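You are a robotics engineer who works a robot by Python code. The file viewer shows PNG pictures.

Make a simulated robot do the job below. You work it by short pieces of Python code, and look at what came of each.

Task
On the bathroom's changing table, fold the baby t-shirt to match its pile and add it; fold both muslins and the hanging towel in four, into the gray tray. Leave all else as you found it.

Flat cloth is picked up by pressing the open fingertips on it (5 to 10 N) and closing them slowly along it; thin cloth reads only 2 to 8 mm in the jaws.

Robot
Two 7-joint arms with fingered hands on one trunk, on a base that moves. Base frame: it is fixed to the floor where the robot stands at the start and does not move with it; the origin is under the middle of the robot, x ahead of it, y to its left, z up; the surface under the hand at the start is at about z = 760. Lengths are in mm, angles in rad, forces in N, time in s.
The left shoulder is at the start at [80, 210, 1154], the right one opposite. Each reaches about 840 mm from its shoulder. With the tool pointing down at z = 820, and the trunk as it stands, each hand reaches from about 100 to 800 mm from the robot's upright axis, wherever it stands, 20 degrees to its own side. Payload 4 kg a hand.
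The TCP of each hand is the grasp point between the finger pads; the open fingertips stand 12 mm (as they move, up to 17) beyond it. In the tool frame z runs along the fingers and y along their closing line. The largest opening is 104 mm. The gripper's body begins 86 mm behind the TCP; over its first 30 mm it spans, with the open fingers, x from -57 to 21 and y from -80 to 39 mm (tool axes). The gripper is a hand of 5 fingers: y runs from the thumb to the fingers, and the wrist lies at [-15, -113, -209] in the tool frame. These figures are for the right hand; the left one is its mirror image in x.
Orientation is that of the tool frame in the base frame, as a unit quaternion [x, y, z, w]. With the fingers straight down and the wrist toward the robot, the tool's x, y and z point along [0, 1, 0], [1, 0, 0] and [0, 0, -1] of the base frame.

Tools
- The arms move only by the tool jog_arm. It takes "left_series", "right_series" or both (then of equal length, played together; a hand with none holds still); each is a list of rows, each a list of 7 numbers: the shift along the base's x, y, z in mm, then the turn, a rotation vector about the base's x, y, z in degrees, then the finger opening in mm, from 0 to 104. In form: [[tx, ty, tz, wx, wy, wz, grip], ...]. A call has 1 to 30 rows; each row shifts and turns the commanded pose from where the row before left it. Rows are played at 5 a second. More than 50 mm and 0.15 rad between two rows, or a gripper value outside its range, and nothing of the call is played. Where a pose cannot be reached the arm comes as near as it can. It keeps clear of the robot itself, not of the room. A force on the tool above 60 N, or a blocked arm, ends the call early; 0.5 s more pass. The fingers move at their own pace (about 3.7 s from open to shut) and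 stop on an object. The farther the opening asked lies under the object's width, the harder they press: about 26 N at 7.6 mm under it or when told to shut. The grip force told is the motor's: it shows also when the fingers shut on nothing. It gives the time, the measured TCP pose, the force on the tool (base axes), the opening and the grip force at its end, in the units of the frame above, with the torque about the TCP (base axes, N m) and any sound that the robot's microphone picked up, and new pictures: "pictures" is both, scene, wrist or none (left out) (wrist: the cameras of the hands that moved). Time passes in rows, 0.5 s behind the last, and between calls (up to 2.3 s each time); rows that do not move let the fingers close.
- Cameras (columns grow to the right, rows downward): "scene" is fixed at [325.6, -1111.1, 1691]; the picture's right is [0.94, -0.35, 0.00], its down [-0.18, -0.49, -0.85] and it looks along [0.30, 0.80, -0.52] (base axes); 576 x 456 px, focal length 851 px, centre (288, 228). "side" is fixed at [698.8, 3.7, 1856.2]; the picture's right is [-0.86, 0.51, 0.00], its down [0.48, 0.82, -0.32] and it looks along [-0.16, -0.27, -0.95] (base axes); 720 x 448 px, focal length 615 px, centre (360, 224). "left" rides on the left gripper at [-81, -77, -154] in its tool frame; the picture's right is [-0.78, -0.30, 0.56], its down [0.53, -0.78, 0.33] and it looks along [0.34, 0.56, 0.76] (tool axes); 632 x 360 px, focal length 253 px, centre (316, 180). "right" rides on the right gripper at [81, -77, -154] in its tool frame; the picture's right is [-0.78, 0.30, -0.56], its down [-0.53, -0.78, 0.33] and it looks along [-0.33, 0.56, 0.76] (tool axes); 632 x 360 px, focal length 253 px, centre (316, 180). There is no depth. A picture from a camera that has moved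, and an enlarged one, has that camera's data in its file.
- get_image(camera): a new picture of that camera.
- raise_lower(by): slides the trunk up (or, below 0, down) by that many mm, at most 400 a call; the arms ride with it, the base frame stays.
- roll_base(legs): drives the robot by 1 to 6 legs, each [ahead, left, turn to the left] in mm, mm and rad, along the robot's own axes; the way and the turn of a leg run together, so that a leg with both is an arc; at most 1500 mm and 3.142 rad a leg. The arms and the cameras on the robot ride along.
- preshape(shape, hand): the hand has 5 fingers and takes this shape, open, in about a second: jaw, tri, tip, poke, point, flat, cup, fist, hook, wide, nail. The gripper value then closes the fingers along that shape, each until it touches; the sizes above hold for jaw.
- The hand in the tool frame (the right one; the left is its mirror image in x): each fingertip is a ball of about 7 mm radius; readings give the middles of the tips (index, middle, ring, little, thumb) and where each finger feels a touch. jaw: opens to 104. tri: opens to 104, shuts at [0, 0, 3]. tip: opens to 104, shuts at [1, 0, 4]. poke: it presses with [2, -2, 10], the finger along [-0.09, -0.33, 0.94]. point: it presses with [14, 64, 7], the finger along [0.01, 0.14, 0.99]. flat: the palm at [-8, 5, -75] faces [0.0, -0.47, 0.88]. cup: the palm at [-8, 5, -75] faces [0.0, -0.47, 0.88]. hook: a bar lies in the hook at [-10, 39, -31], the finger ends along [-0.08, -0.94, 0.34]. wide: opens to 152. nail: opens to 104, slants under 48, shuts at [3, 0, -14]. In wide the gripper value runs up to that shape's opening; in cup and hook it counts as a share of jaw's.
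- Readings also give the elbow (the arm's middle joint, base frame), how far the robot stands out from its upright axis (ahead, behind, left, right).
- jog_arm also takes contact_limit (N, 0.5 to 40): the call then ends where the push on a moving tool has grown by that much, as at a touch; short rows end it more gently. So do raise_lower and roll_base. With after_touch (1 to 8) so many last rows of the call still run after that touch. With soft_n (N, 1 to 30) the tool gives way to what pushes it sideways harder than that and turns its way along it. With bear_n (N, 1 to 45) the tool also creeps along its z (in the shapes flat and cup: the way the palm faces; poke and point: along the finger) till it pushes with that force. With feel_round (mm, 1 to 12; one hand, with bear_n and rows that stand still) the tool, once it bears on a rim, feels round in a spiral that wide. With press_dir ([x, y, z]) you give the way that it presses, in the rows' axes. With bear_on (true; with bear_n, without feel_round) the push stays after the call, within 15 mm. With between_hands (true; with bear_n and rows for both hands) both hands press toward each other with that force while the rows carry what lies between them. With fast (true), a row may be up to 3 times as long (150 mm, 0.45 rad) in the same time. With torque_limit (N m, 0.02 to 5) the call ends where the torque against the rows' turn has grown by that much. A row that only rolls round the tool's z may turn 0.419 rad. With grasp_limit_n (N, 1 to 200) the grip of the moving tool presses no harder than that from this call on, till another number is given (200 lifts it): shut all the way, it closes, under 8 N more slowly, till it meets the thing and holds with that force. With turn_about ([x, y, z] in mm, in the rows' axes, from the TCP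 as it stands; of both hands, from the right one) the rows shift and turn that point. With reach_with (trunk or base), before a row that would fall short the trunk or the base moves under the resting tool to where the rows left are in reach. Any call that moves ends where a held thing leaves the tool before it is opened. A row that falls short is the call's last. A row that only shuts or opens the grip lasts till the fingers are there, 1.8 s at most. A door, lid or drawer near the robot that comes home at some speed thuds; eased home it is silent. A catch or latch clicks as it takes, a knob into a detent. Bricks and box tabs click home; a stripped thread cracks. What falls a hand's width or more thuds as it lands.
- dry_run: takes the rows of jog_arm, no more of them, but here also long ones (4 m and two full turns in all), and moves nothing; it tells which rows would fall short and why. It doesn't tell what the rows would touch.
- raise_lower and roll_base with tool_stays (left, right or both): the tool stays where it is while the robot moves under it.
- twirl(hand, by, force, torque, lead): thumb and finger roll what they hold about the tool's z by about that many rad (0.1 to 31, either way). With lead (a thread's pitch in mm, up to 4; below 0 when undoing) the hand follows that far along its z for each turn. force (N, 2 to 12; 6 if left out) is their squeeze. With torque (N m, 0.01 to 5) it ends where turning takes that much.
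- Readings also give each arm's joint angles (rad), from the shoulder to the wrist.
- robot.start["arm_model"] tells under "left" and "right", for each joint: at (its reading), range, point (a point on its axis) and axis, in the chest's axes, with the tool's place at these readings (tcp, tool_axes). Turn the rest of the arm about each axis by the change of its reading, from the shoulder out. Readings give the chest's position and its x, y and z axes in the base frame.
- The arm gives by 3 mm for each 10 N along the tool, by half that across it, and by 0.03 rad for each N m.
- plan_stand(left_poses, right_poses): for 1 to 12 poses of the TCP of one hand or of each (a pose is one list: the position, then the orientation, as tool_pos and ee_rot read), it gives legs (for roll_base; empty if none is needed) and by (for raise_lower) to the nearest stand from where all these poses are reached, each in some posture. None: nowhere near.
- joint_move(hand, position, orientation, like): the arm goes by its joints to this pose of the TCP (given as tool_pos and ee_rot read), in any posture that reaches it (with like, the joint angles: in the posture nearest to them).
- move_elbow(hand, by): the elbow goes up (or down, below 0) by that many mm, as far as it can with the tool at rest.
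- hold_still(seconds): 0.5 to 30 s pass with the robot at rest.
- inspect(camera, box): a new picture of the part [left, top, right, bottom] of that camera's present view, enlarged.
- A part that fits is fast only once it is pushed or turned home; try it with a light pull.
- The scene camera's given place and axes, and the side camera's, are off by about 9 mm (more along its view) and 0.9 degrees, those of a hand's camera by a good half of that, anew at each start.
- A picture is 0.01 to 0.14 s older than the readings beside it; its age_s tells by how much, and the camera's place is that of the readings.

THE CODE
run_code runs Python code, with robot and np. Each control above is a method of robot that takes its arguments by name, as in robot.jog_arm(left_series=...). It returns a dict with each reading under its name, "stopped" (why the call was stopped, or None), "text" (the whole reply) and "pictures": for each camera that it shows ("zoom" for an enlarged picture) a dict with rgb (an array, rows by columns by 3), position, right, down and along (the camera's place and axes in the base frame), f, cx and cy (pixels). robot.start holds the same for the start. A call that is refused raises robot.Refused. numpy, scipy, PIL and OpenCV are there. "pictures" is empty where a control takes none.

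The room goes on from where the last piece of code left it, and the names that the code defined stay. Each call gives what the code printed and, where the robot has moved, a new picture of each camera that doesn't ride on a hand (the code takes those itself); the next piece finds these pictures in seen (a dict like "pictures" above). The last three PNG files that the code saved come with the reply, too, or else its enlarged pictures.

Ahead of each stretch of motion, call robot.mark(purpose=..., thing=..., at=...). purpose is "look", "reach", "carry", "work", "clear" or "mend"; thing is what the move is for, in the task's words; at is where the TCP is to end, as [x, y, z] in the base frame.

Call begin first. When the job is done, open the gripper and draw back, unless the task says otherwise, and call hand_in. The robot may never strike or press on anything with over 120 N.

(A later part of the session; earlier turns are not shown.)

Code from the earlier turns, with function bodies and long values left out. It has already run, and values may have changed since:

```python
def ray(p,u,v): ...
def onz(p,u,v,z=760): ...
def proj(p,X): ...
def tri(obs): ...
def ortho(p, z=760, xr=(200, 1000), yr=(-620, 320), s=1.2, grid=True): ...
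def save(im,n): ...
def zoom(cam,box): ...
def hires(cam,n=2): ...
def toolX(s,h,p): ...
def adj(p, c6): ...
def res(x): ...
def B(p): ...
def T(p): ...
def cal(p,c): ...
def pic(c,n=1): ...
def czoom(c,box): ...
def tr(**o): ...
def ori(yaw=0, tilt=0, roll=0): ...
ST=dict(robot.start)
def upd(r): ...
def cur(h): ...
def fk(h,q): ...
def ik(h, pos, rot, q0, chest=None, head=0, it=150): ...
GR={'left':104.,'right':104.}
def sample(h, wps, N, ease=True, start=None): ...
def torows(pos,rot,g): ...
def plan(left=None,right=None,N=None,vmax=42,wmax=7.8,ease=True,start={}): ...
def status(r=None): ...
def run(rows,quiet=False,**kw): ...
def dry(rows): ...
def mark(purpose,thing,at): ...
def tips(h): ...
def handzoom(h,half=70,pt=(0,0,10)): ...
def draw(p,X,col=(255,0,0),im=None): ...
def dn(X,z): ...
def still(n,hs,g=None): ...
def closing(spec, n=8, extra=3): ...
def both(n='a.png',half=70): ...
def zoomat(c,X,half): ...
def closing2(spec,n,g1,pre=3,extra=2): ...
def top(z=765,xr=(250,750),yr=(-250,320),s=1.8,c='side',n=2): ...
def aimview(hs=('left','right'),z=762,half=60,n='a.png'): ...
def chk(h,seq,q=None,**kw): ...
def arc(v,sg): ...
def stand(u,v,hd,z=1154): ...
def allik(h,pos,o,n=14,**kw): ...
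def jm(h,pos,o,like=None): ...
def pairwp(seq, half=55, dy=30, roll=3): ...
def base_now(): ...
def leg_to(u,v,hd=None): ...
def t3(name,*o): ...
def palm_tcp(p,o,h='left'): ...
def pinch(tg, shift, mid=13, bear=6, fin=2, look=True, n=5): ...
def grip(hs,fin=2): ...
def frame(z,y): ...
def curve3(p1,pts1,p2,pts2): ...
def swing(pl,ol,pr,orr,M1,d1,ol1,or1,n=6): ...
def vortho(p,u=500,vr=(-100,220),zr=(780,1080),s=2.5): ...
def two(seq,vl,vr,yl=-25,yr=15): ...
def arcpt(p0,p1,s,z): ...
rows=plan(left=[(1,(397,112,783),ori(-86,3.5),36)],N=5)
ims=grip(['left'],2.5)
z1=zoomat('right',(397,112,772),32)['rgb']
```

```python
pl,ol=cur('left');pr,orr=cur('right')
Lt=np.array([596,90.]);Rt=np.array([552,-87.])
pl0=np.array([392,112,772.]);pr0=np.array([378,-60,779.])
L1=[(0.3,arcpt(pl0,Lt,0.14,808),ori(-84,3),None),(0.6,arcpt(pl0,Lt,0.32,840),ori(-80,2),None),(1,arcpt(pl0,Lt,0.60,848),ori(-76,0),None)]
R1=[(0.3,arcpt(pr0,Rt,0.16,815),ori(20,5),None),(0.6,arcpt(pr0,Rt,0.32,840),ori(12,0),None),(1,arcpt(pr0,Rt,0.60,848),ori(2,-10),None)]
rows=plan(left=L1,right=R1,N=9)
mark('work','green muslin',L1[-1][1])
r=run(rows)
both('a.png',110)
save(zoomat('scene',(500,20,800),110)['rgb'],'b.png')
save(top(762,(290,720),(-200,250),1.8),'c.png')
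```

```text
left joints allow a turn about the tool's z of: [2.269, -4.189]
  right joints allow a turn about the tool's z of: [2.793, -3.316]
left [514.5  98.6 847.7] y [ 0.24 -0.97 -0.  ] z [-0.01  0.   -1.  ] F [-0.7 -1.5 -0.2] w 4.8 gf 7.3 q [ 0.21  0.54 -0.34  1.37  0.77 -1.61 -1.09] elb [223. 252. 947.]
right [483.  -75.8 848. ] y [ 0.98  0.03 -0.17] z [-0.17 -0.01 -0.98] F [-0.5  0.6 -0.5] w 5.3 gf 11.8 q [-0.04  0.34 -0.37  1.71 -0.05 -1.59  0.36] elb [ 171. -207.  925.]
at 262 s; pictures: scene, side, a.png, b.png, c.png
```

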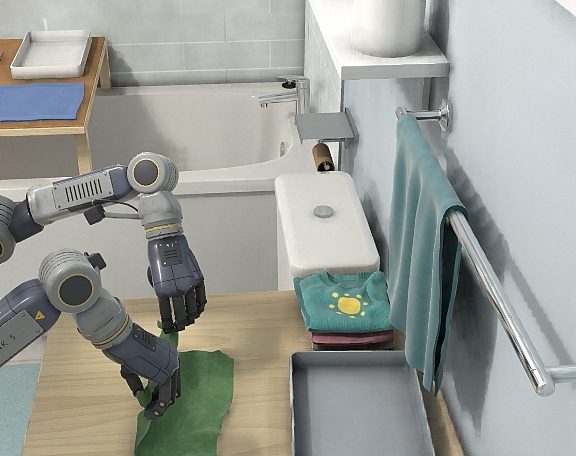

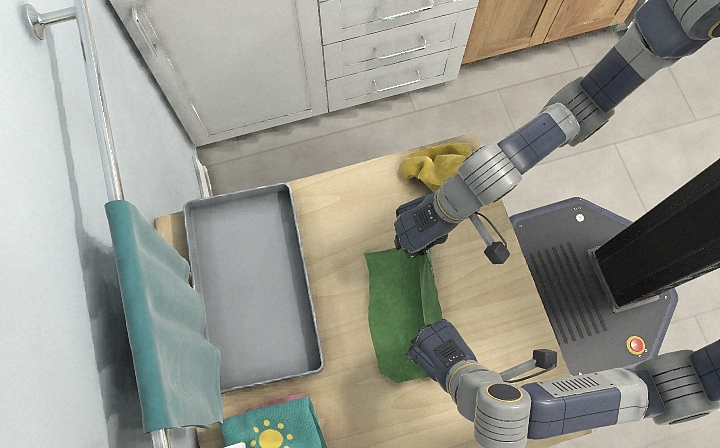

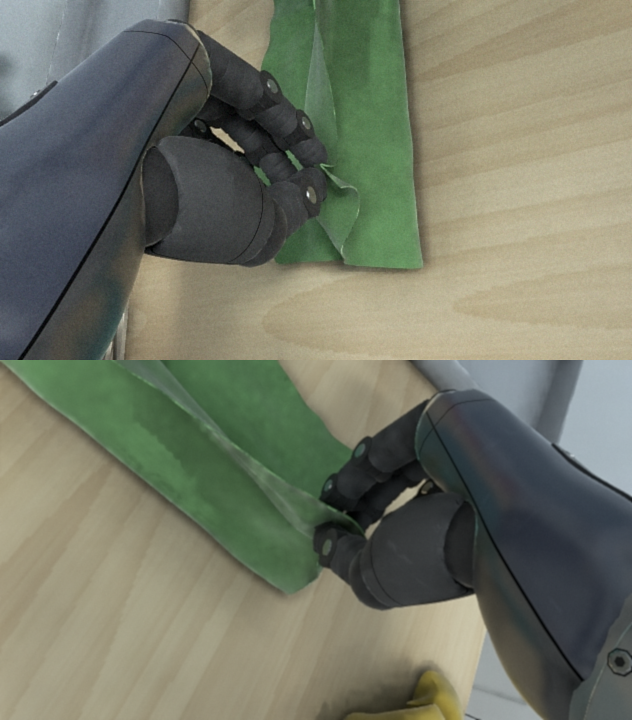

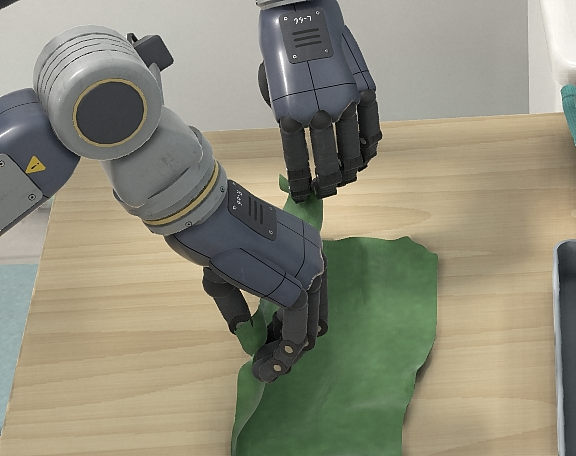

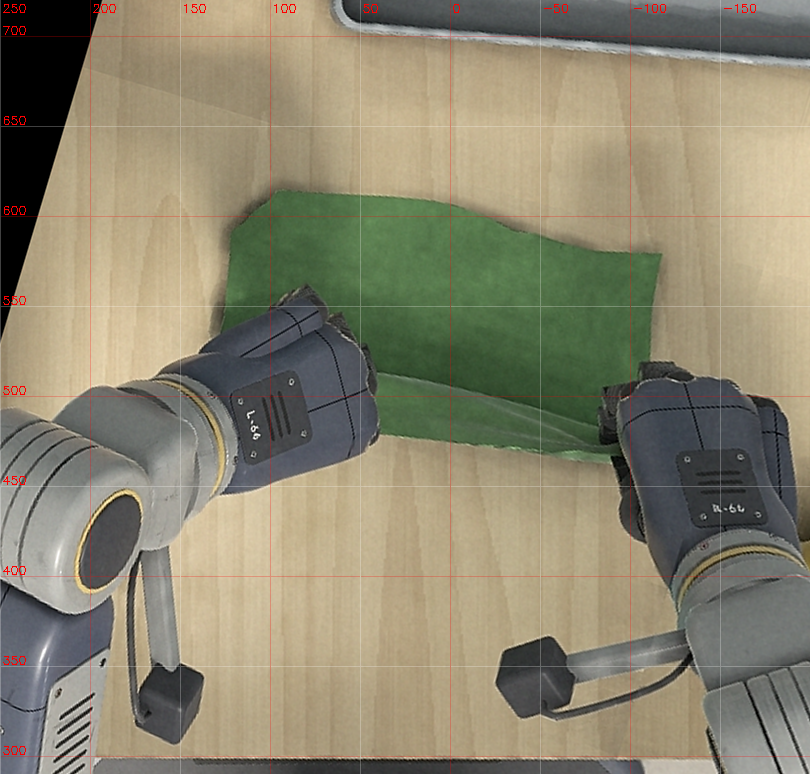

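```python
L1=[(0.5,(560,94,820),ori(-74,0,0),None),(1,(590,91,788),ori(-72,0,0),None)]
R1=[(0.5,(522,-83,820),ori(-2,-18),None),(1,(548,-88,789),ori(-5,-25),None)]
rows=plan(left=L1,right=R1,N=7)
mark('work','green muslin',L1[-1][1])
r=run(rows)
both('a.png',90)
save(zoomat('scene',(540,20,780),90)['rgb'],'b.png')
save(top(764,(400,700),(-200,250),2),'c.png')
```

```text
left joints allow a turn about the tool's z of: [0.698, -2.967]
  right joints allow a turn about the tool's z of: [1.222, -1.571]
left [590.   90.9 787.4] y [ 0.31 -0.95  0.  ] z [ 0.  0. -1.] F [-1.7 -0.9  1.1] w 4.8 gf 7.6 q [ 0.12  0.71 -0.31  0.9   0.79 -1.32 -1.21] elb [269. 244. 974.]
right [547.4 -88.2 788.7] y [ 0.9  -0.08 -0.42] z [-0.42  0.04 -0.91] F [ 0.2  1.5 -0.8] w 5.5 gf 11.9 q [-0.07  0.64 -0.28  1.11  0.09 -1.53  0.41] elb [ 251. -198.  961.]
at 264 s; pictures: scene, side, a.png, b.png, c.png
```

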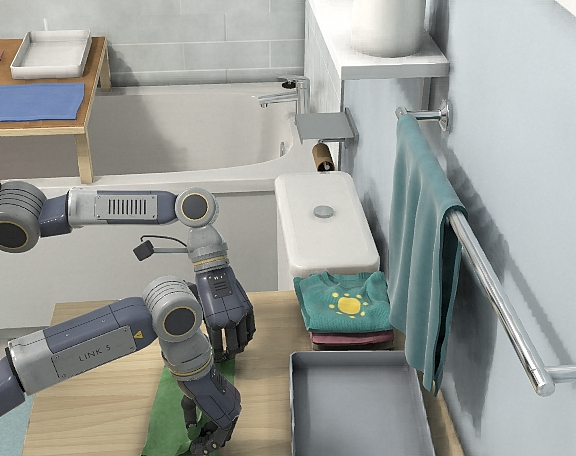

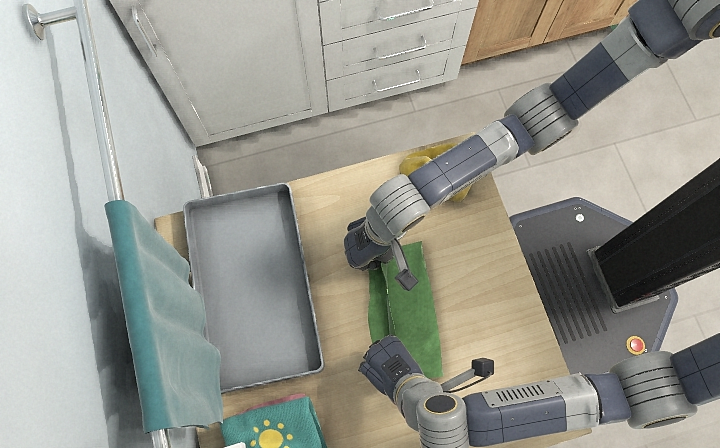

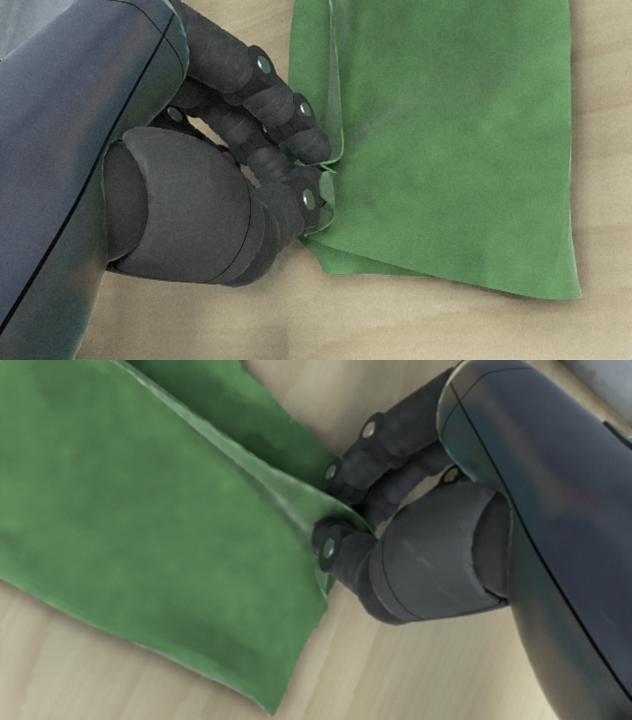

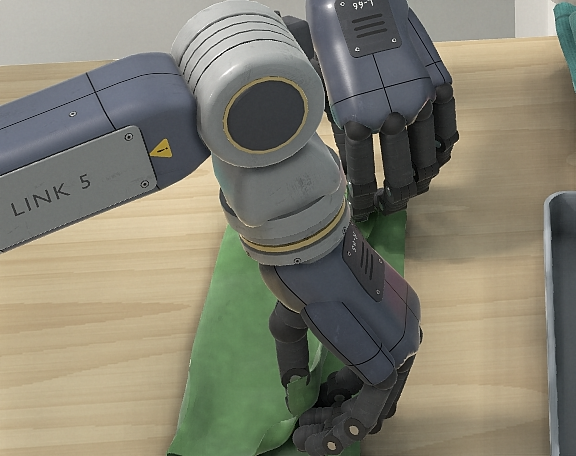

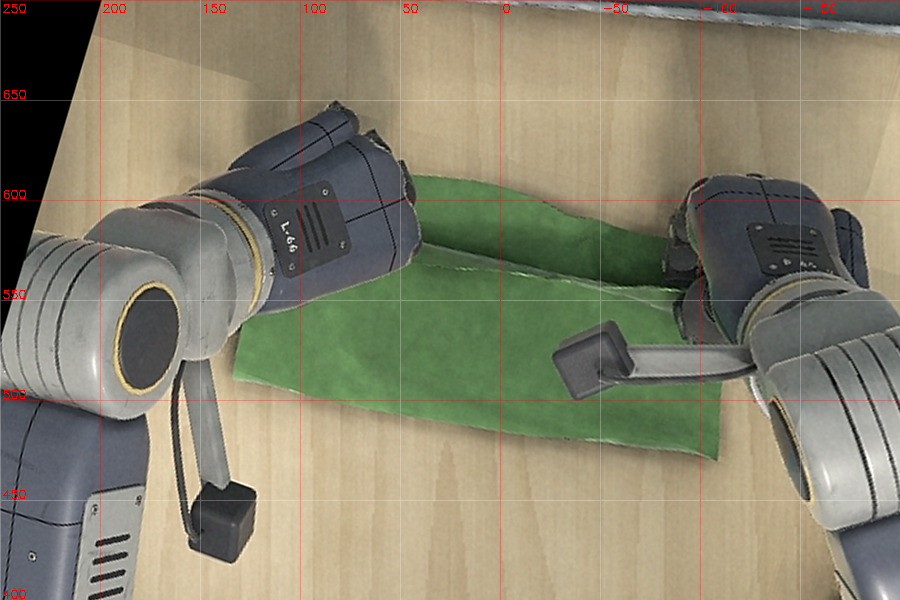

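```python
o1=ortho(pic('left',2),764,(450,650),(-130,160),3)
o2=ortho(pic('right',2),764,(450,650),(-130,160),3)
save(o1,'a.png');save(o2,'b.png')
save(np.vstack([zoomat('right',(590,95,775),45)['rgb'],zoomat('left',(548,-88,775),45)['rgb']]),'c.png')
```

```text
at 264 s; pictures: a.png, b.png, c.png
```

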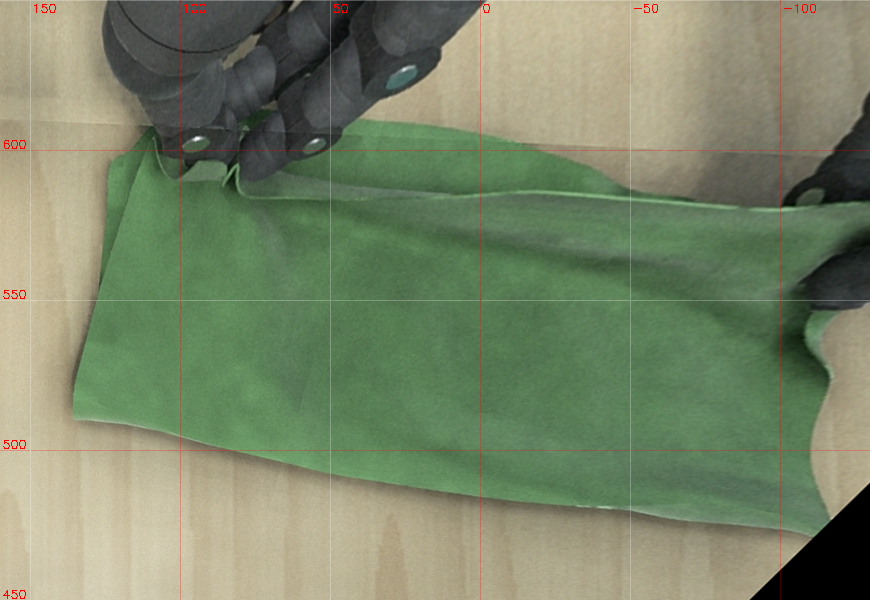

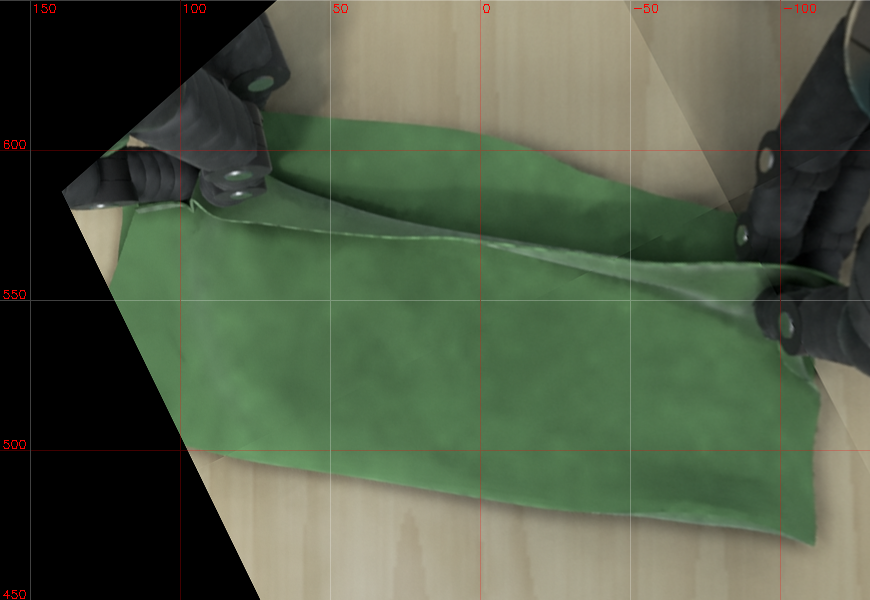

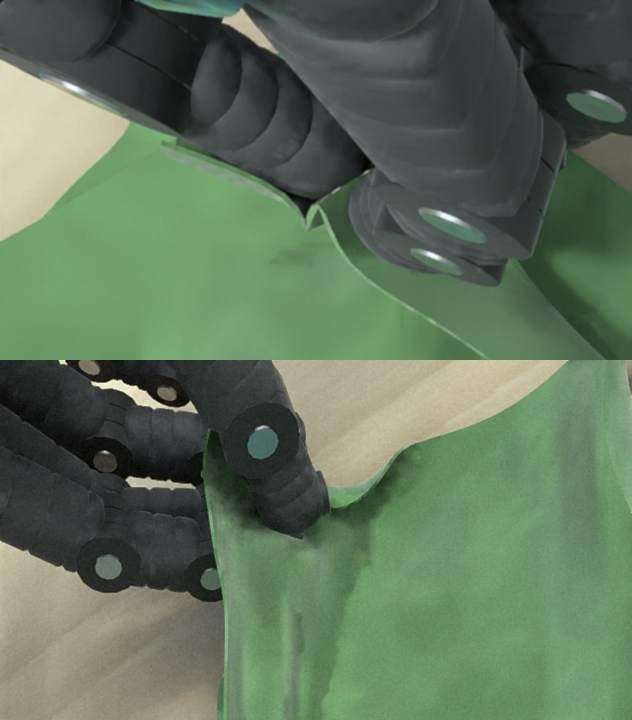

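```python
mark('clear','green muslin',(590,-90,800))
rows=plan(left=[(0.3,(587,93,779),None,2.5),(0.65,(587,93,781),None,20),(1,(590,93,803),None,22)],
          right=[(0.3,(545,-89,780),ori(-5,-20),2),(0.6,(552,-90,780),ori(-5,-12),20),(0.85,(590,-95,780),ori(-5,-8),22),(1,(598,-96,800),None,22)],N=11,ease=False)
r=run(rows)
both('a.png',110)
save(zoomat('scene',(540,20,780),90)['rgb'],'b.png')
save(top(764,(400,700),(-200,250),2),'c.png')
```

```text
left joints allow a turn about the tool's z of: [0.698, -2.967]
  right joints allow a turn about the tool's z of: [1.396, -1.745]
left [590.3  93.9 803.4] y [ 0.31 -0.95  0.  ] z [ 0.  0. -1.] F [-0.4 -0.1 -0.2] w 22.5 gf 0.0 q [ 0.13  0.72 -0.31  0.94  0.79 -1.36 -1.18] elb [270. 246. 976.]
right [597.9 -96.9 799.9] y [ 0.99 -0.08 -0.14] z [-0.14  0.01 -0.99] F [ 0.1  0.4 -0.6] w 22.3 gf 0.1 q [-0.04  0.57 -0.31  1.2  -0.04 -1.28  0.43] elb [ 236. -203.  952.]
at 267 s; pictures: scene, side, a.png, b.png, c.png
```

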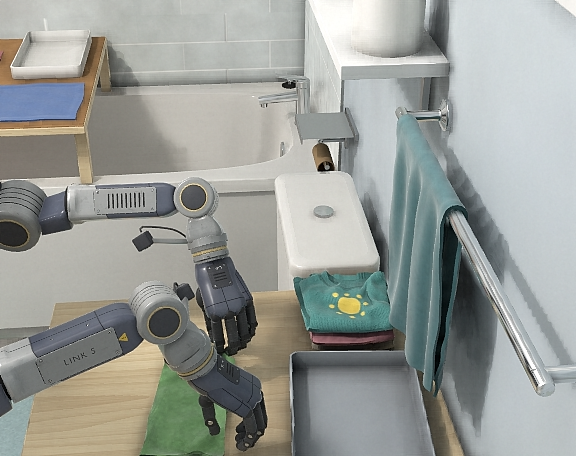

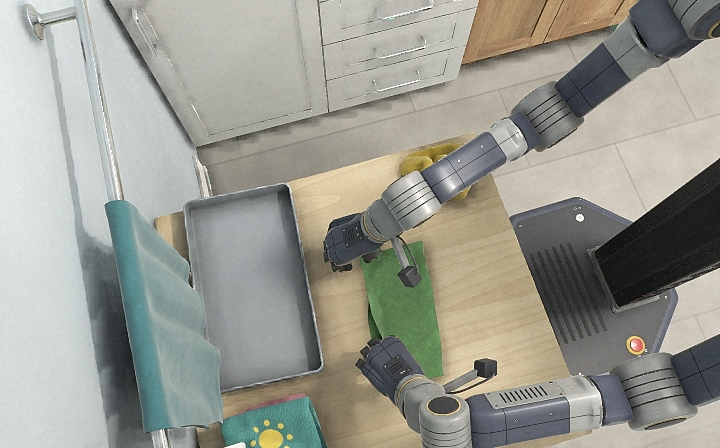

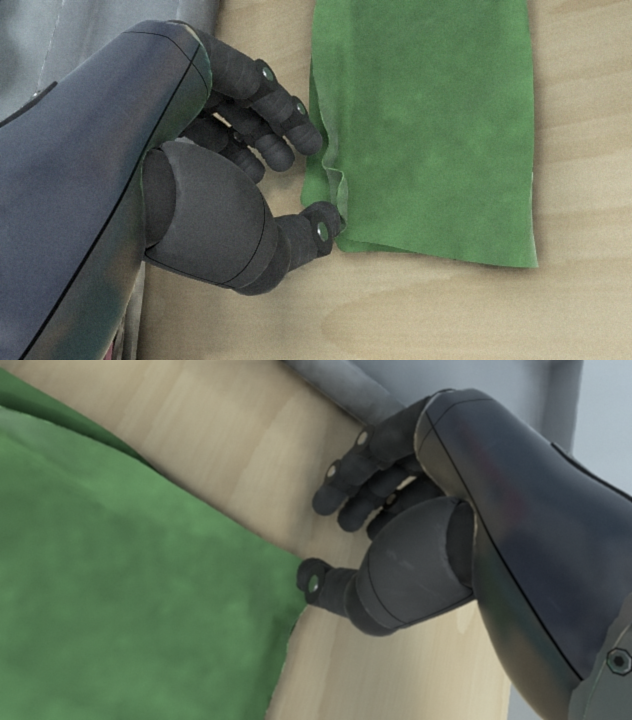

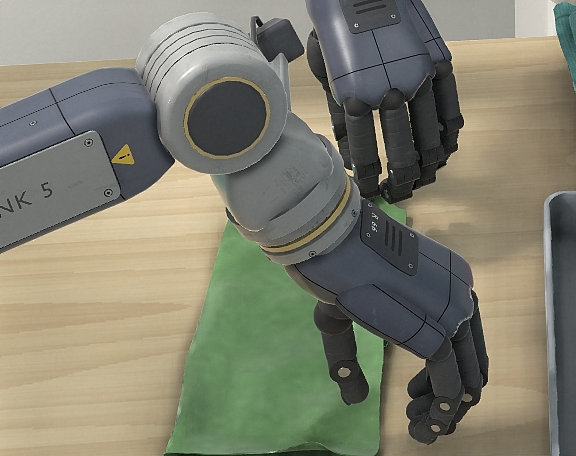

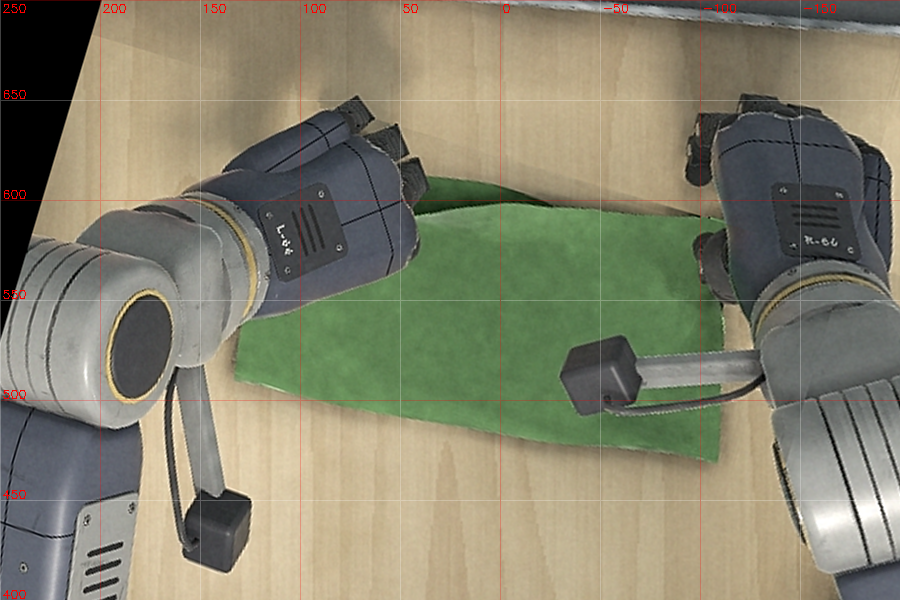

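```python
mark('work','green muslin',(632,92,800))
rows=plan(left=[(0.25,(562,98,797),ori(-85,2),22),(0.42,(556,99,778.5),ori(-92,3),22),(0.85,(622,94,778),ori(-92,3),22),(1,(628,96,800),ori(-95,3),26)],
          right=[(0.3,(590,-130,835),ori(10,0),24),(1,(535,-270,860),ori(60,10),40)],N=14,ease=False)
dry(rows)
r=run(rows)
both('a.png',110)
save(zoomat('scene',(540,20,780),90)['rgb'],'b.png')
save(top(764,(400,700),(-200,250),2),'c.png')
```

```text
14 rows: every row is in reach
left fingertips at the last pose, as now bent (base frame): [[621.0, -72.0, 797.0], [637.0, -77.0, 797.0], [652.0, -82.0, 801.0], [667.0, -89.0, 813.0], [638.0, -39.0, 796.0]]
right fingertips at the last pose, as now bent (base frame): [[464.0, -372.0, 859.0], [477.0, -383.0, 859.0], [489.0, -395.0, 862.0], [498.0, -405.0, 875.0], [443.0, -402.0, 854.0]]
  left joints allow a turn about the tool's z of: [0.0, -3.142]
  right joints allow a turn about the tool's z of: [4.538, -1.92]
left [628.1  94.6 800.2] y [-0.09 -0.99  0.05] z [-0.   -0.05 -1.  ] F [-0.7  0.6 -0.6] w 26.5 gf 0.1 q [ 0.01  1.19 -0.27  0.06  0.98 -1.37 -1.85] elb [ 360.  225. 1084.]
right [ 535.1 -270.6  860.5] y [0.49 0.85 0.17] z [ 0.08  0.15 -0.98] F [0.3 1.5 0.3] w 39.3 gf 0.0 q [ 0.6   0.58 -0.18  1.25  0.92 -1.67 -1.32] elb [ 210. -290.  953.]
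at 270 s; pictures: scene, side, a.png, b.png, c.png
```

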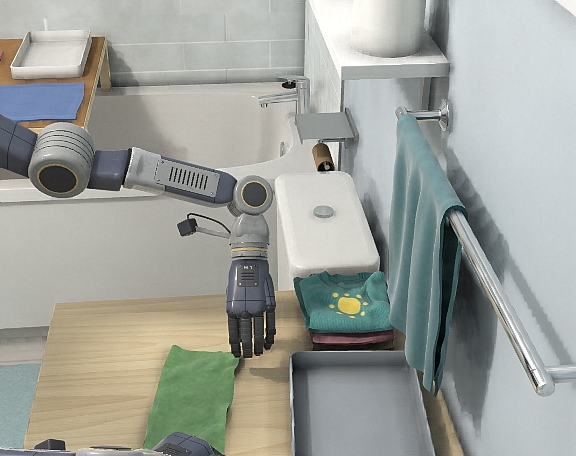

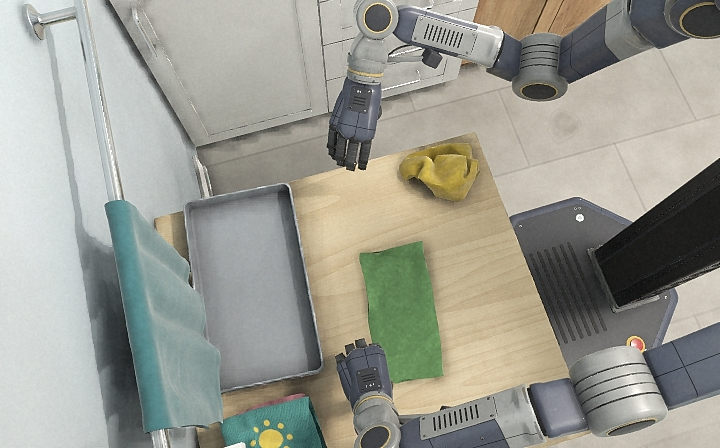

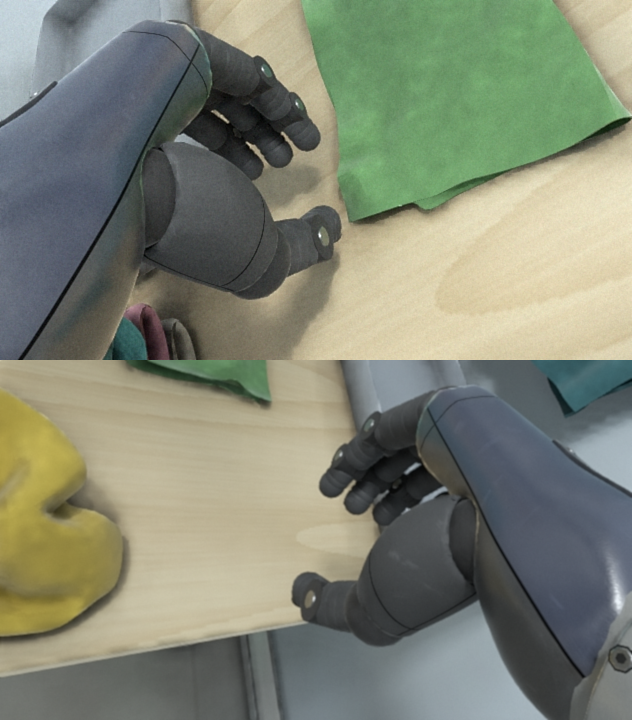

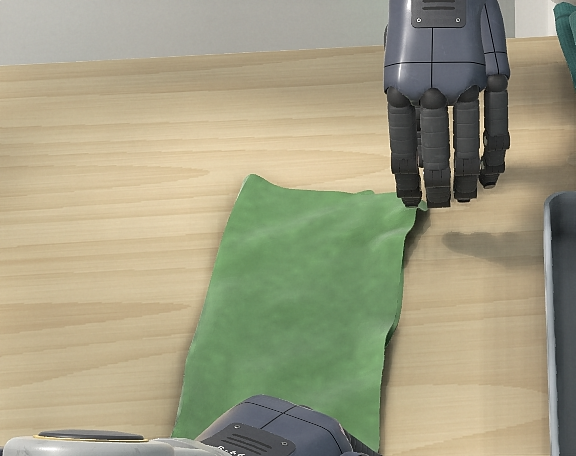

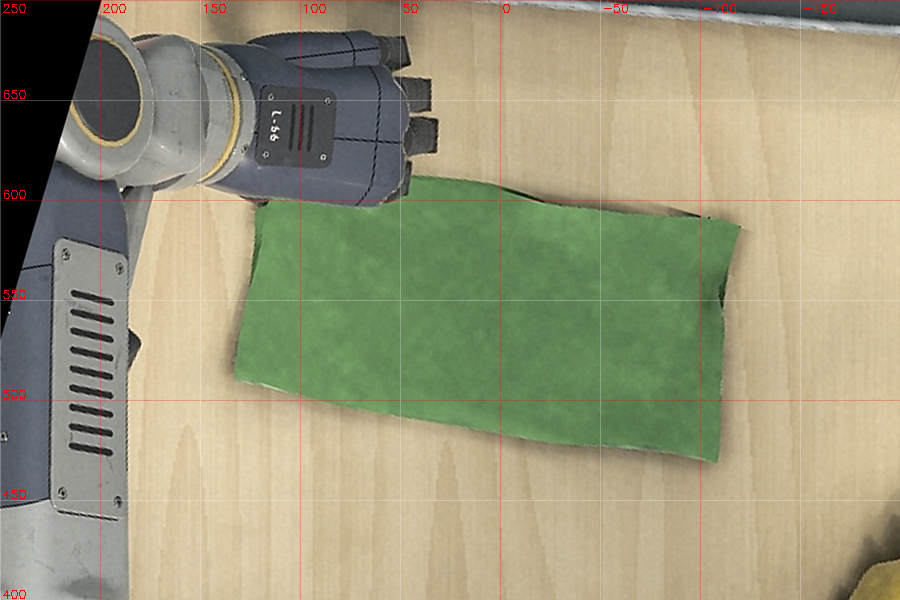

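```python
mark('reach','green muslin',(561,100,773))
rows=plan(left=[(0.6,(572,101,800),ori(-98,6),44),(1,(561,100,785),ori(-98,6),44)],N=6)
r=run(rows,quiet=True)
print(tips('left').round(1),ST['left_gripper_width'])
aimview(('left',),762,70,'a.png')
```

```text
[[550.9  71.8 784.1]
 [567.7  69.7 784.8]
 [583.   67.3 789.3]
 [599.1  64.3 801.7]
 [565.3 130.4 780. ]] 43.5
at 273 s; pictures: scene, side, a.png
```

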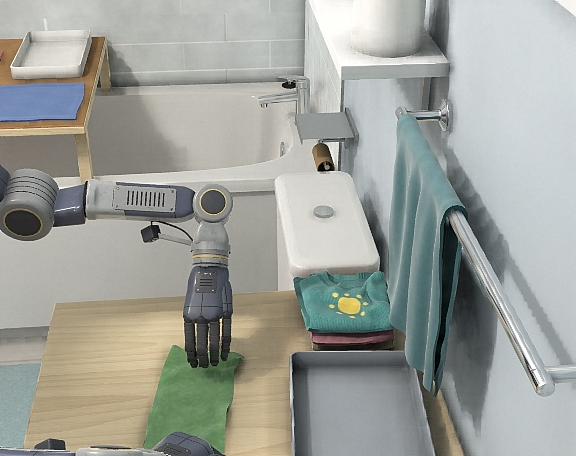

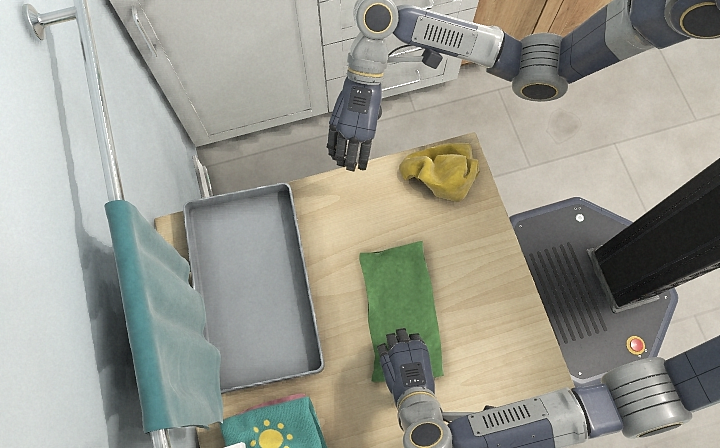

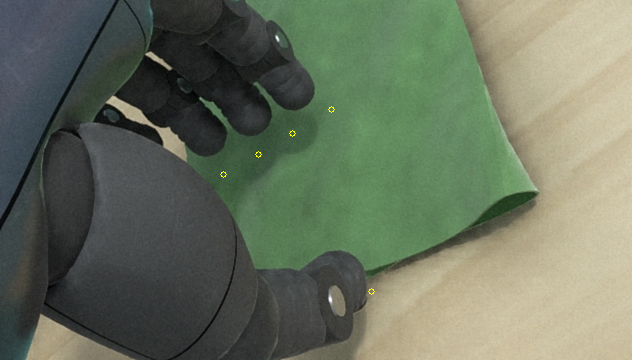

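```python
ims=pinch({'left':((561,103,775.5),None)},{'left':4},mid=14,n=7,bear=6)
save(np.vstack(ims+[handzoom('left',90)['rgb']]),'a.png')
save(zoomat('scene',(560,100,775),50)['rgb'],'b.png')
print(ST['left_fingertips'])
```

```text
stopped in row 7 (left hand): the held thing left the tool; the commanded pose is now the measured one
{'left': (array([561. , 101.1, 771.4]), 18.8, 11.9)}
[[-6.6, 13.3, 1.5], [11.8, 15.7, 1.6], [26.6, 15.5, 0.6], [42.4, 16.5, -12.4], [-2.0, -3.3, -0.1]]
at 278 s; pictures: scene, side, a.png, b.png
```

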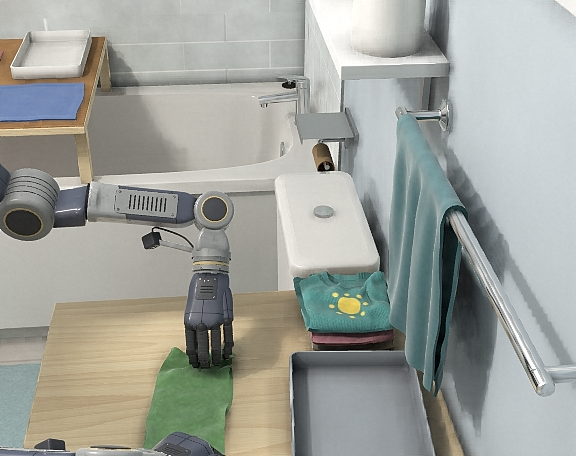

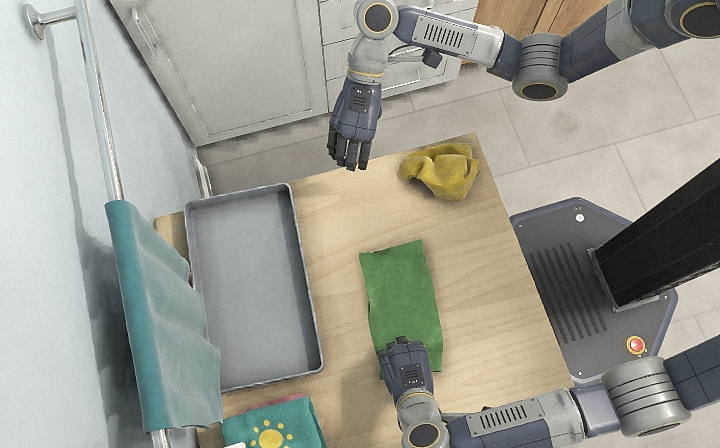

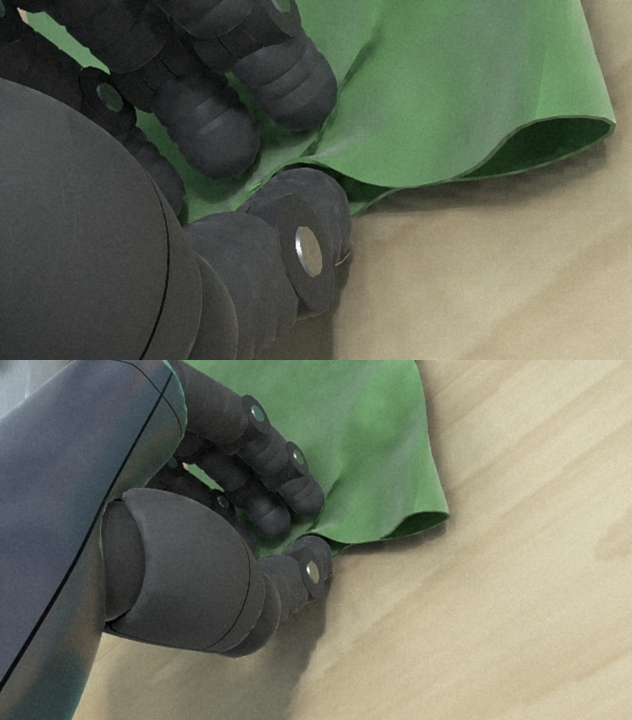

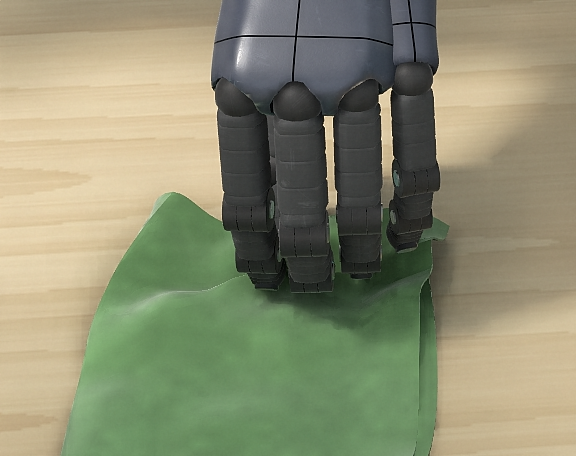

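```python
GR['left']=16
ims=grip(['left'],2.5)
mark('work','green muslin',(559,92,797))
r=run(plan(left=[(1,(559,92,797),ori(-98,2),None)],N=4))
save(np.vstack([ims[0],handzoom('left',70)['rgb']]),'a.png')
save(zoomat('scene',(560,100,775),50)['rgb'],'b.png')
print(ST['left_fingertips'])
```

```text
left_mean force: [-0.88, 0.45, 0.34]
  right_mean force: [0.41, 0.75, -0.15]
  left joints allow a turn about the tool's z of: [0.349, -3.84]
left [561.2 101.2 771.6] y [-0.14 -0.98  0.1 ] z [-0.01 -0.1  -0.99] F [-0.8  0.5  0.4] w 7.7 gf 12.3 q [ 0.13  0.81 -0.28  0.63  0.95 -1.53 -1.75] elb [291. 248. 994.]
right [ 535.1 -270.3  860.6] y [0.49 0.85 0.17] z [ 0.08  0.15 -0.98] F [ 0.2  0.8 -0.1] w 39.3 gf 0.0 q [ 0.6   0.59 -0.18  1.25  0.92 -1.67 -1.32] elb [ 210. -290.  953.]
left [[-5.7, 10.8, 3.2], [9.6, 10.3, 2.5], [27.3, 8.5, 0.3], [42.3, 10.1, -11.5], [-1.1, -3.5, 1.3]]
  left joints allow a turn about the tool's z of: [0.524, -3.84]
left [558.2  91.9 797.3] y [-0.14 -0.99  0.03] z [-0.01 -0.03 -1.  ] F [ 0.4 -0.  -0.2] w 6.9 gf 12.2 q [ 0.11  0.8  -0.31  0.78  0.9  -1.58 -1.61] elb [289. 245. 991.]
right [ 535.1 -270.4  860.6] y [0.49 0.85 0.17] z [ 0.08  0.15 -0.98] F [ 0.3  0.9 -0.3] w 39.3 gf 0.0 q [ 0.6   0.59 -0.18  1.25  0.92 -1.67 -1.32] elb [ 210. -290.  953.]
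[[-5.7, 10.8, 3.2], [11.7, 9.5, 3.2], [27.2, 6.3, 0.1], [42.2, 9.1, -11.9], [-0.9, -2.0, -0.1]]
at 281 s; pictures: scene, side, a.png, b.png
```

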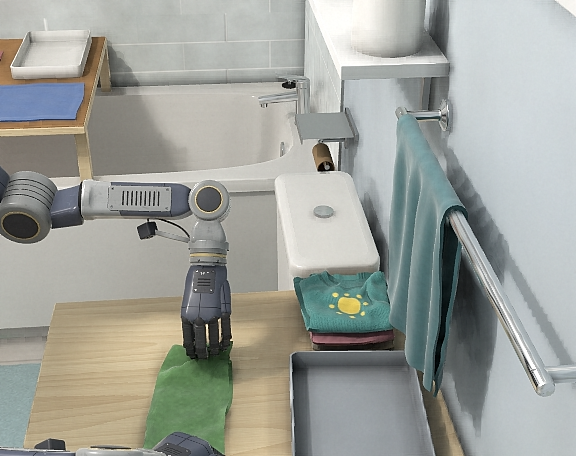

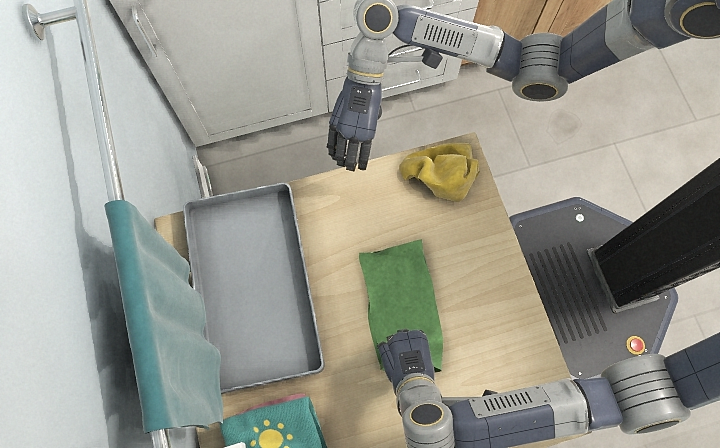

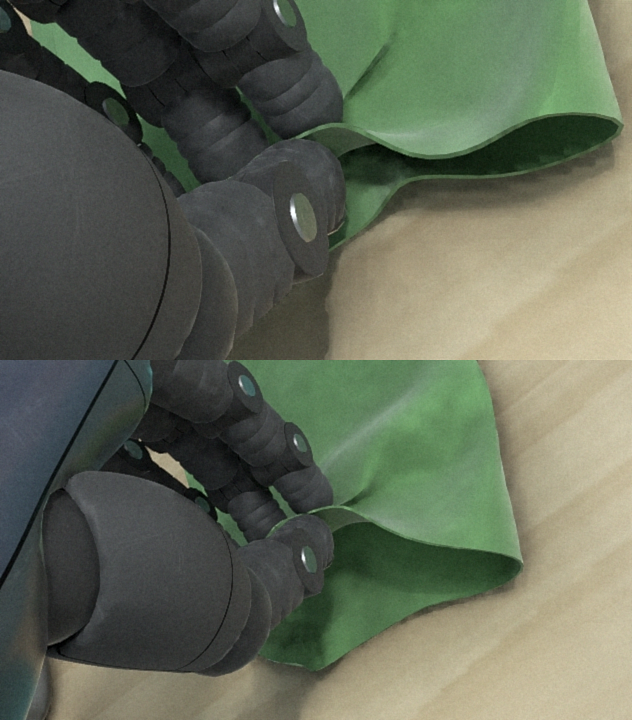

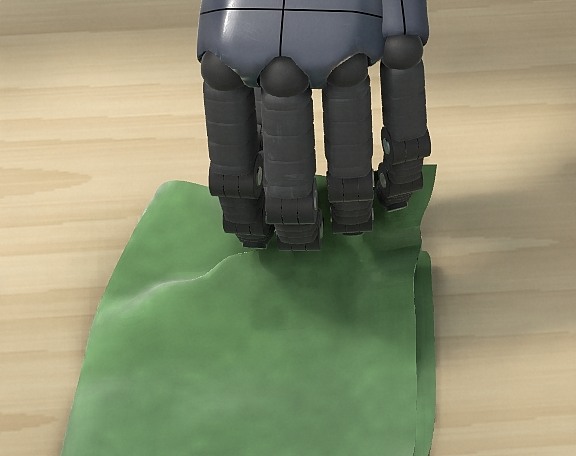

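```python
print(base_now())
for zc in (1214,1150):
    print(zc)
    chk('left',[((515,305,775),ori(-88,4)),((513,280,752),ori(-88,35)),((513,297,768),ori(-88,35)),((520,100,785),ori(-85,-25))],ST['left_joint angles'],**stand(8,8,0,zc))
save(pic('scene',2)['rgb'],'a.png')
```

```text
(np.float64(7.946305694715507), np.float64(7.915568571248179), np.float64(0.17090025539949044))
1214
left (515, 305, 775) [ 0.84  0.94 -1.18  0.74  1.59 -1.47 -1.8 ] err 0.0 m 0.54 [ 231.  408. 1031.] [525. 433. 976.]
left (513, 280, 752) [ 0.47  1.15 -0.39  0.03  1.4  -1.76 -2.53] err 256.2 m 0.0 [ 320.  347. 1076.] [580. 464. 981.]
left (513, 297, 768) [ 0.52  1.19 -0.29  0.03  1.26 -1.77 -2.5 ] err 250.1 m 0.0 [ 318.  360. 1085.] [ 572.  496. 1001.]
left (520, 100, 785) [ 0.33  0.99 -1.36  1.05  1.12 -1.31 -0.82] err 0.0 m 0.7 [ 314.  319. 1046.] [ 534.  116. 1023.]
1150
left (515, 305, 775) [ 0.92  1.05 -1.27  0.92  1.7  -1.5  -1.65] err 0.0 m 0.5 [225. 435. 995.] [525. 433. 976.]
left (513, 280, 752) [ 0.65  0.96 -0.68  0.23  1.69 -1.83 -2.13] err 0.0 m 0.18 [267. 372. 966.] [521. 493. 858.]
left (513, 297, 768) [ 0.67  1.   -0.7   0.23  1.7  -1.86 -2.12] err 0.0 m 0.15 [268. 381. 975.] [521. 510. 874.]
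left (520, 100, 785) [ 0.38  1.17 -1.47  1.17  1.3  -1.35 -0.72] err 0.0 m 0.65 [ 334.  340. 1033.] [ 534.  116. 1023.]
at 281 s; pictures: a.png
```

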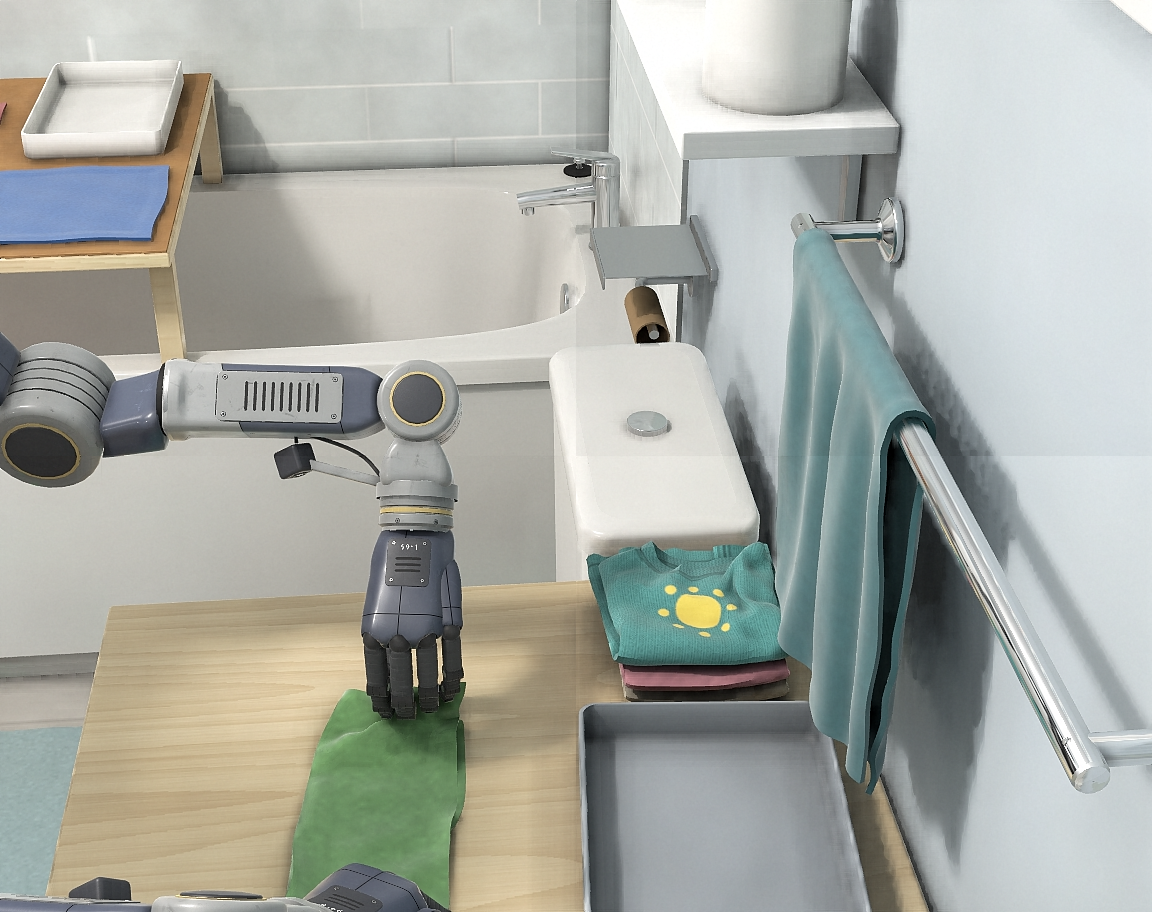

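```python
mark('mend','green muslin',(505,309,775))
r=upd(robot.raise_lower(by=-95,tool_stays='both'));status(r)
rows=plan(left=[(0.2,(565,111,775),ori(-97,4),None),(0.55,(540,200,774.5),ori(-88,6),None),(1,(505,308,774.5),ori(-80,8),None)],N=13)
dry(rows)
r=run(rows)
save(np.vstack([handzoom('left',50)['rgb'],handzoom('left',130)['rgb']]),'a.png')
save(zoomat('scene',(520,230,765),70)['rgb'],'b.png')
```

```text
left [559.   91.8 798.1] y [-0.14 -0.99  0.03] z [-0.01 -0.03 -1.  ] F [-0.9 -0.  -1.2] w 6.9 gf 12.0 q [ 0.13  0.87 -0.29  0.98  0.92 -1.77 -1.42] elb [304. 250. 912.]
right [ 535.4 -270.6  861.3] y [0.49 0.85 0.17] z [ 0.08  0.15 -0.98] F [-0.3 -0.1  0.3] w 39.3 gf 0.0 q [ 0.59  0.73 -0.15  1.38  0.98 -1.84 -1.1 ] elb [ 241. -308.  882.]
13 rows: every row is in reach
left fingertips at the last pose, as now bent (base frame): [[557.0, 169.0, 772.0], [574.0, 170.0, 772.0], [590.0, 172.0, 774.0], [605.0, 170.0, 787.0], [563.0, 182.0, 773.0]]
  left joints allow a turn about the tool's z of: [1.745, -5.061]
left [504.4 308.4 773.4] y [ 0.17 -0.98  0.14] z [ 0.03 -0.14 -0.99] F [-0.6 -0.6 -0.1] w 6.9 gf 11.9 q [ 0.61  0.7  -0.15  1.1   0.91 -1.94 -1.62] elb [235. 321. 878.]
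right [ 535.2 -270.1  860.9] y [0.49 0.85 0.17] z [ 0.08  0.15 -0.98] F [-0.3 -0.1  0.3] w 39.3 gf 0.1 q [ 0.58  0.73 -0.15  1.37  0.97 -1.84 -1.11] elb [ 241. -308.  882.]
at 286 s; pictures: scene, side, a.png, b.png
```

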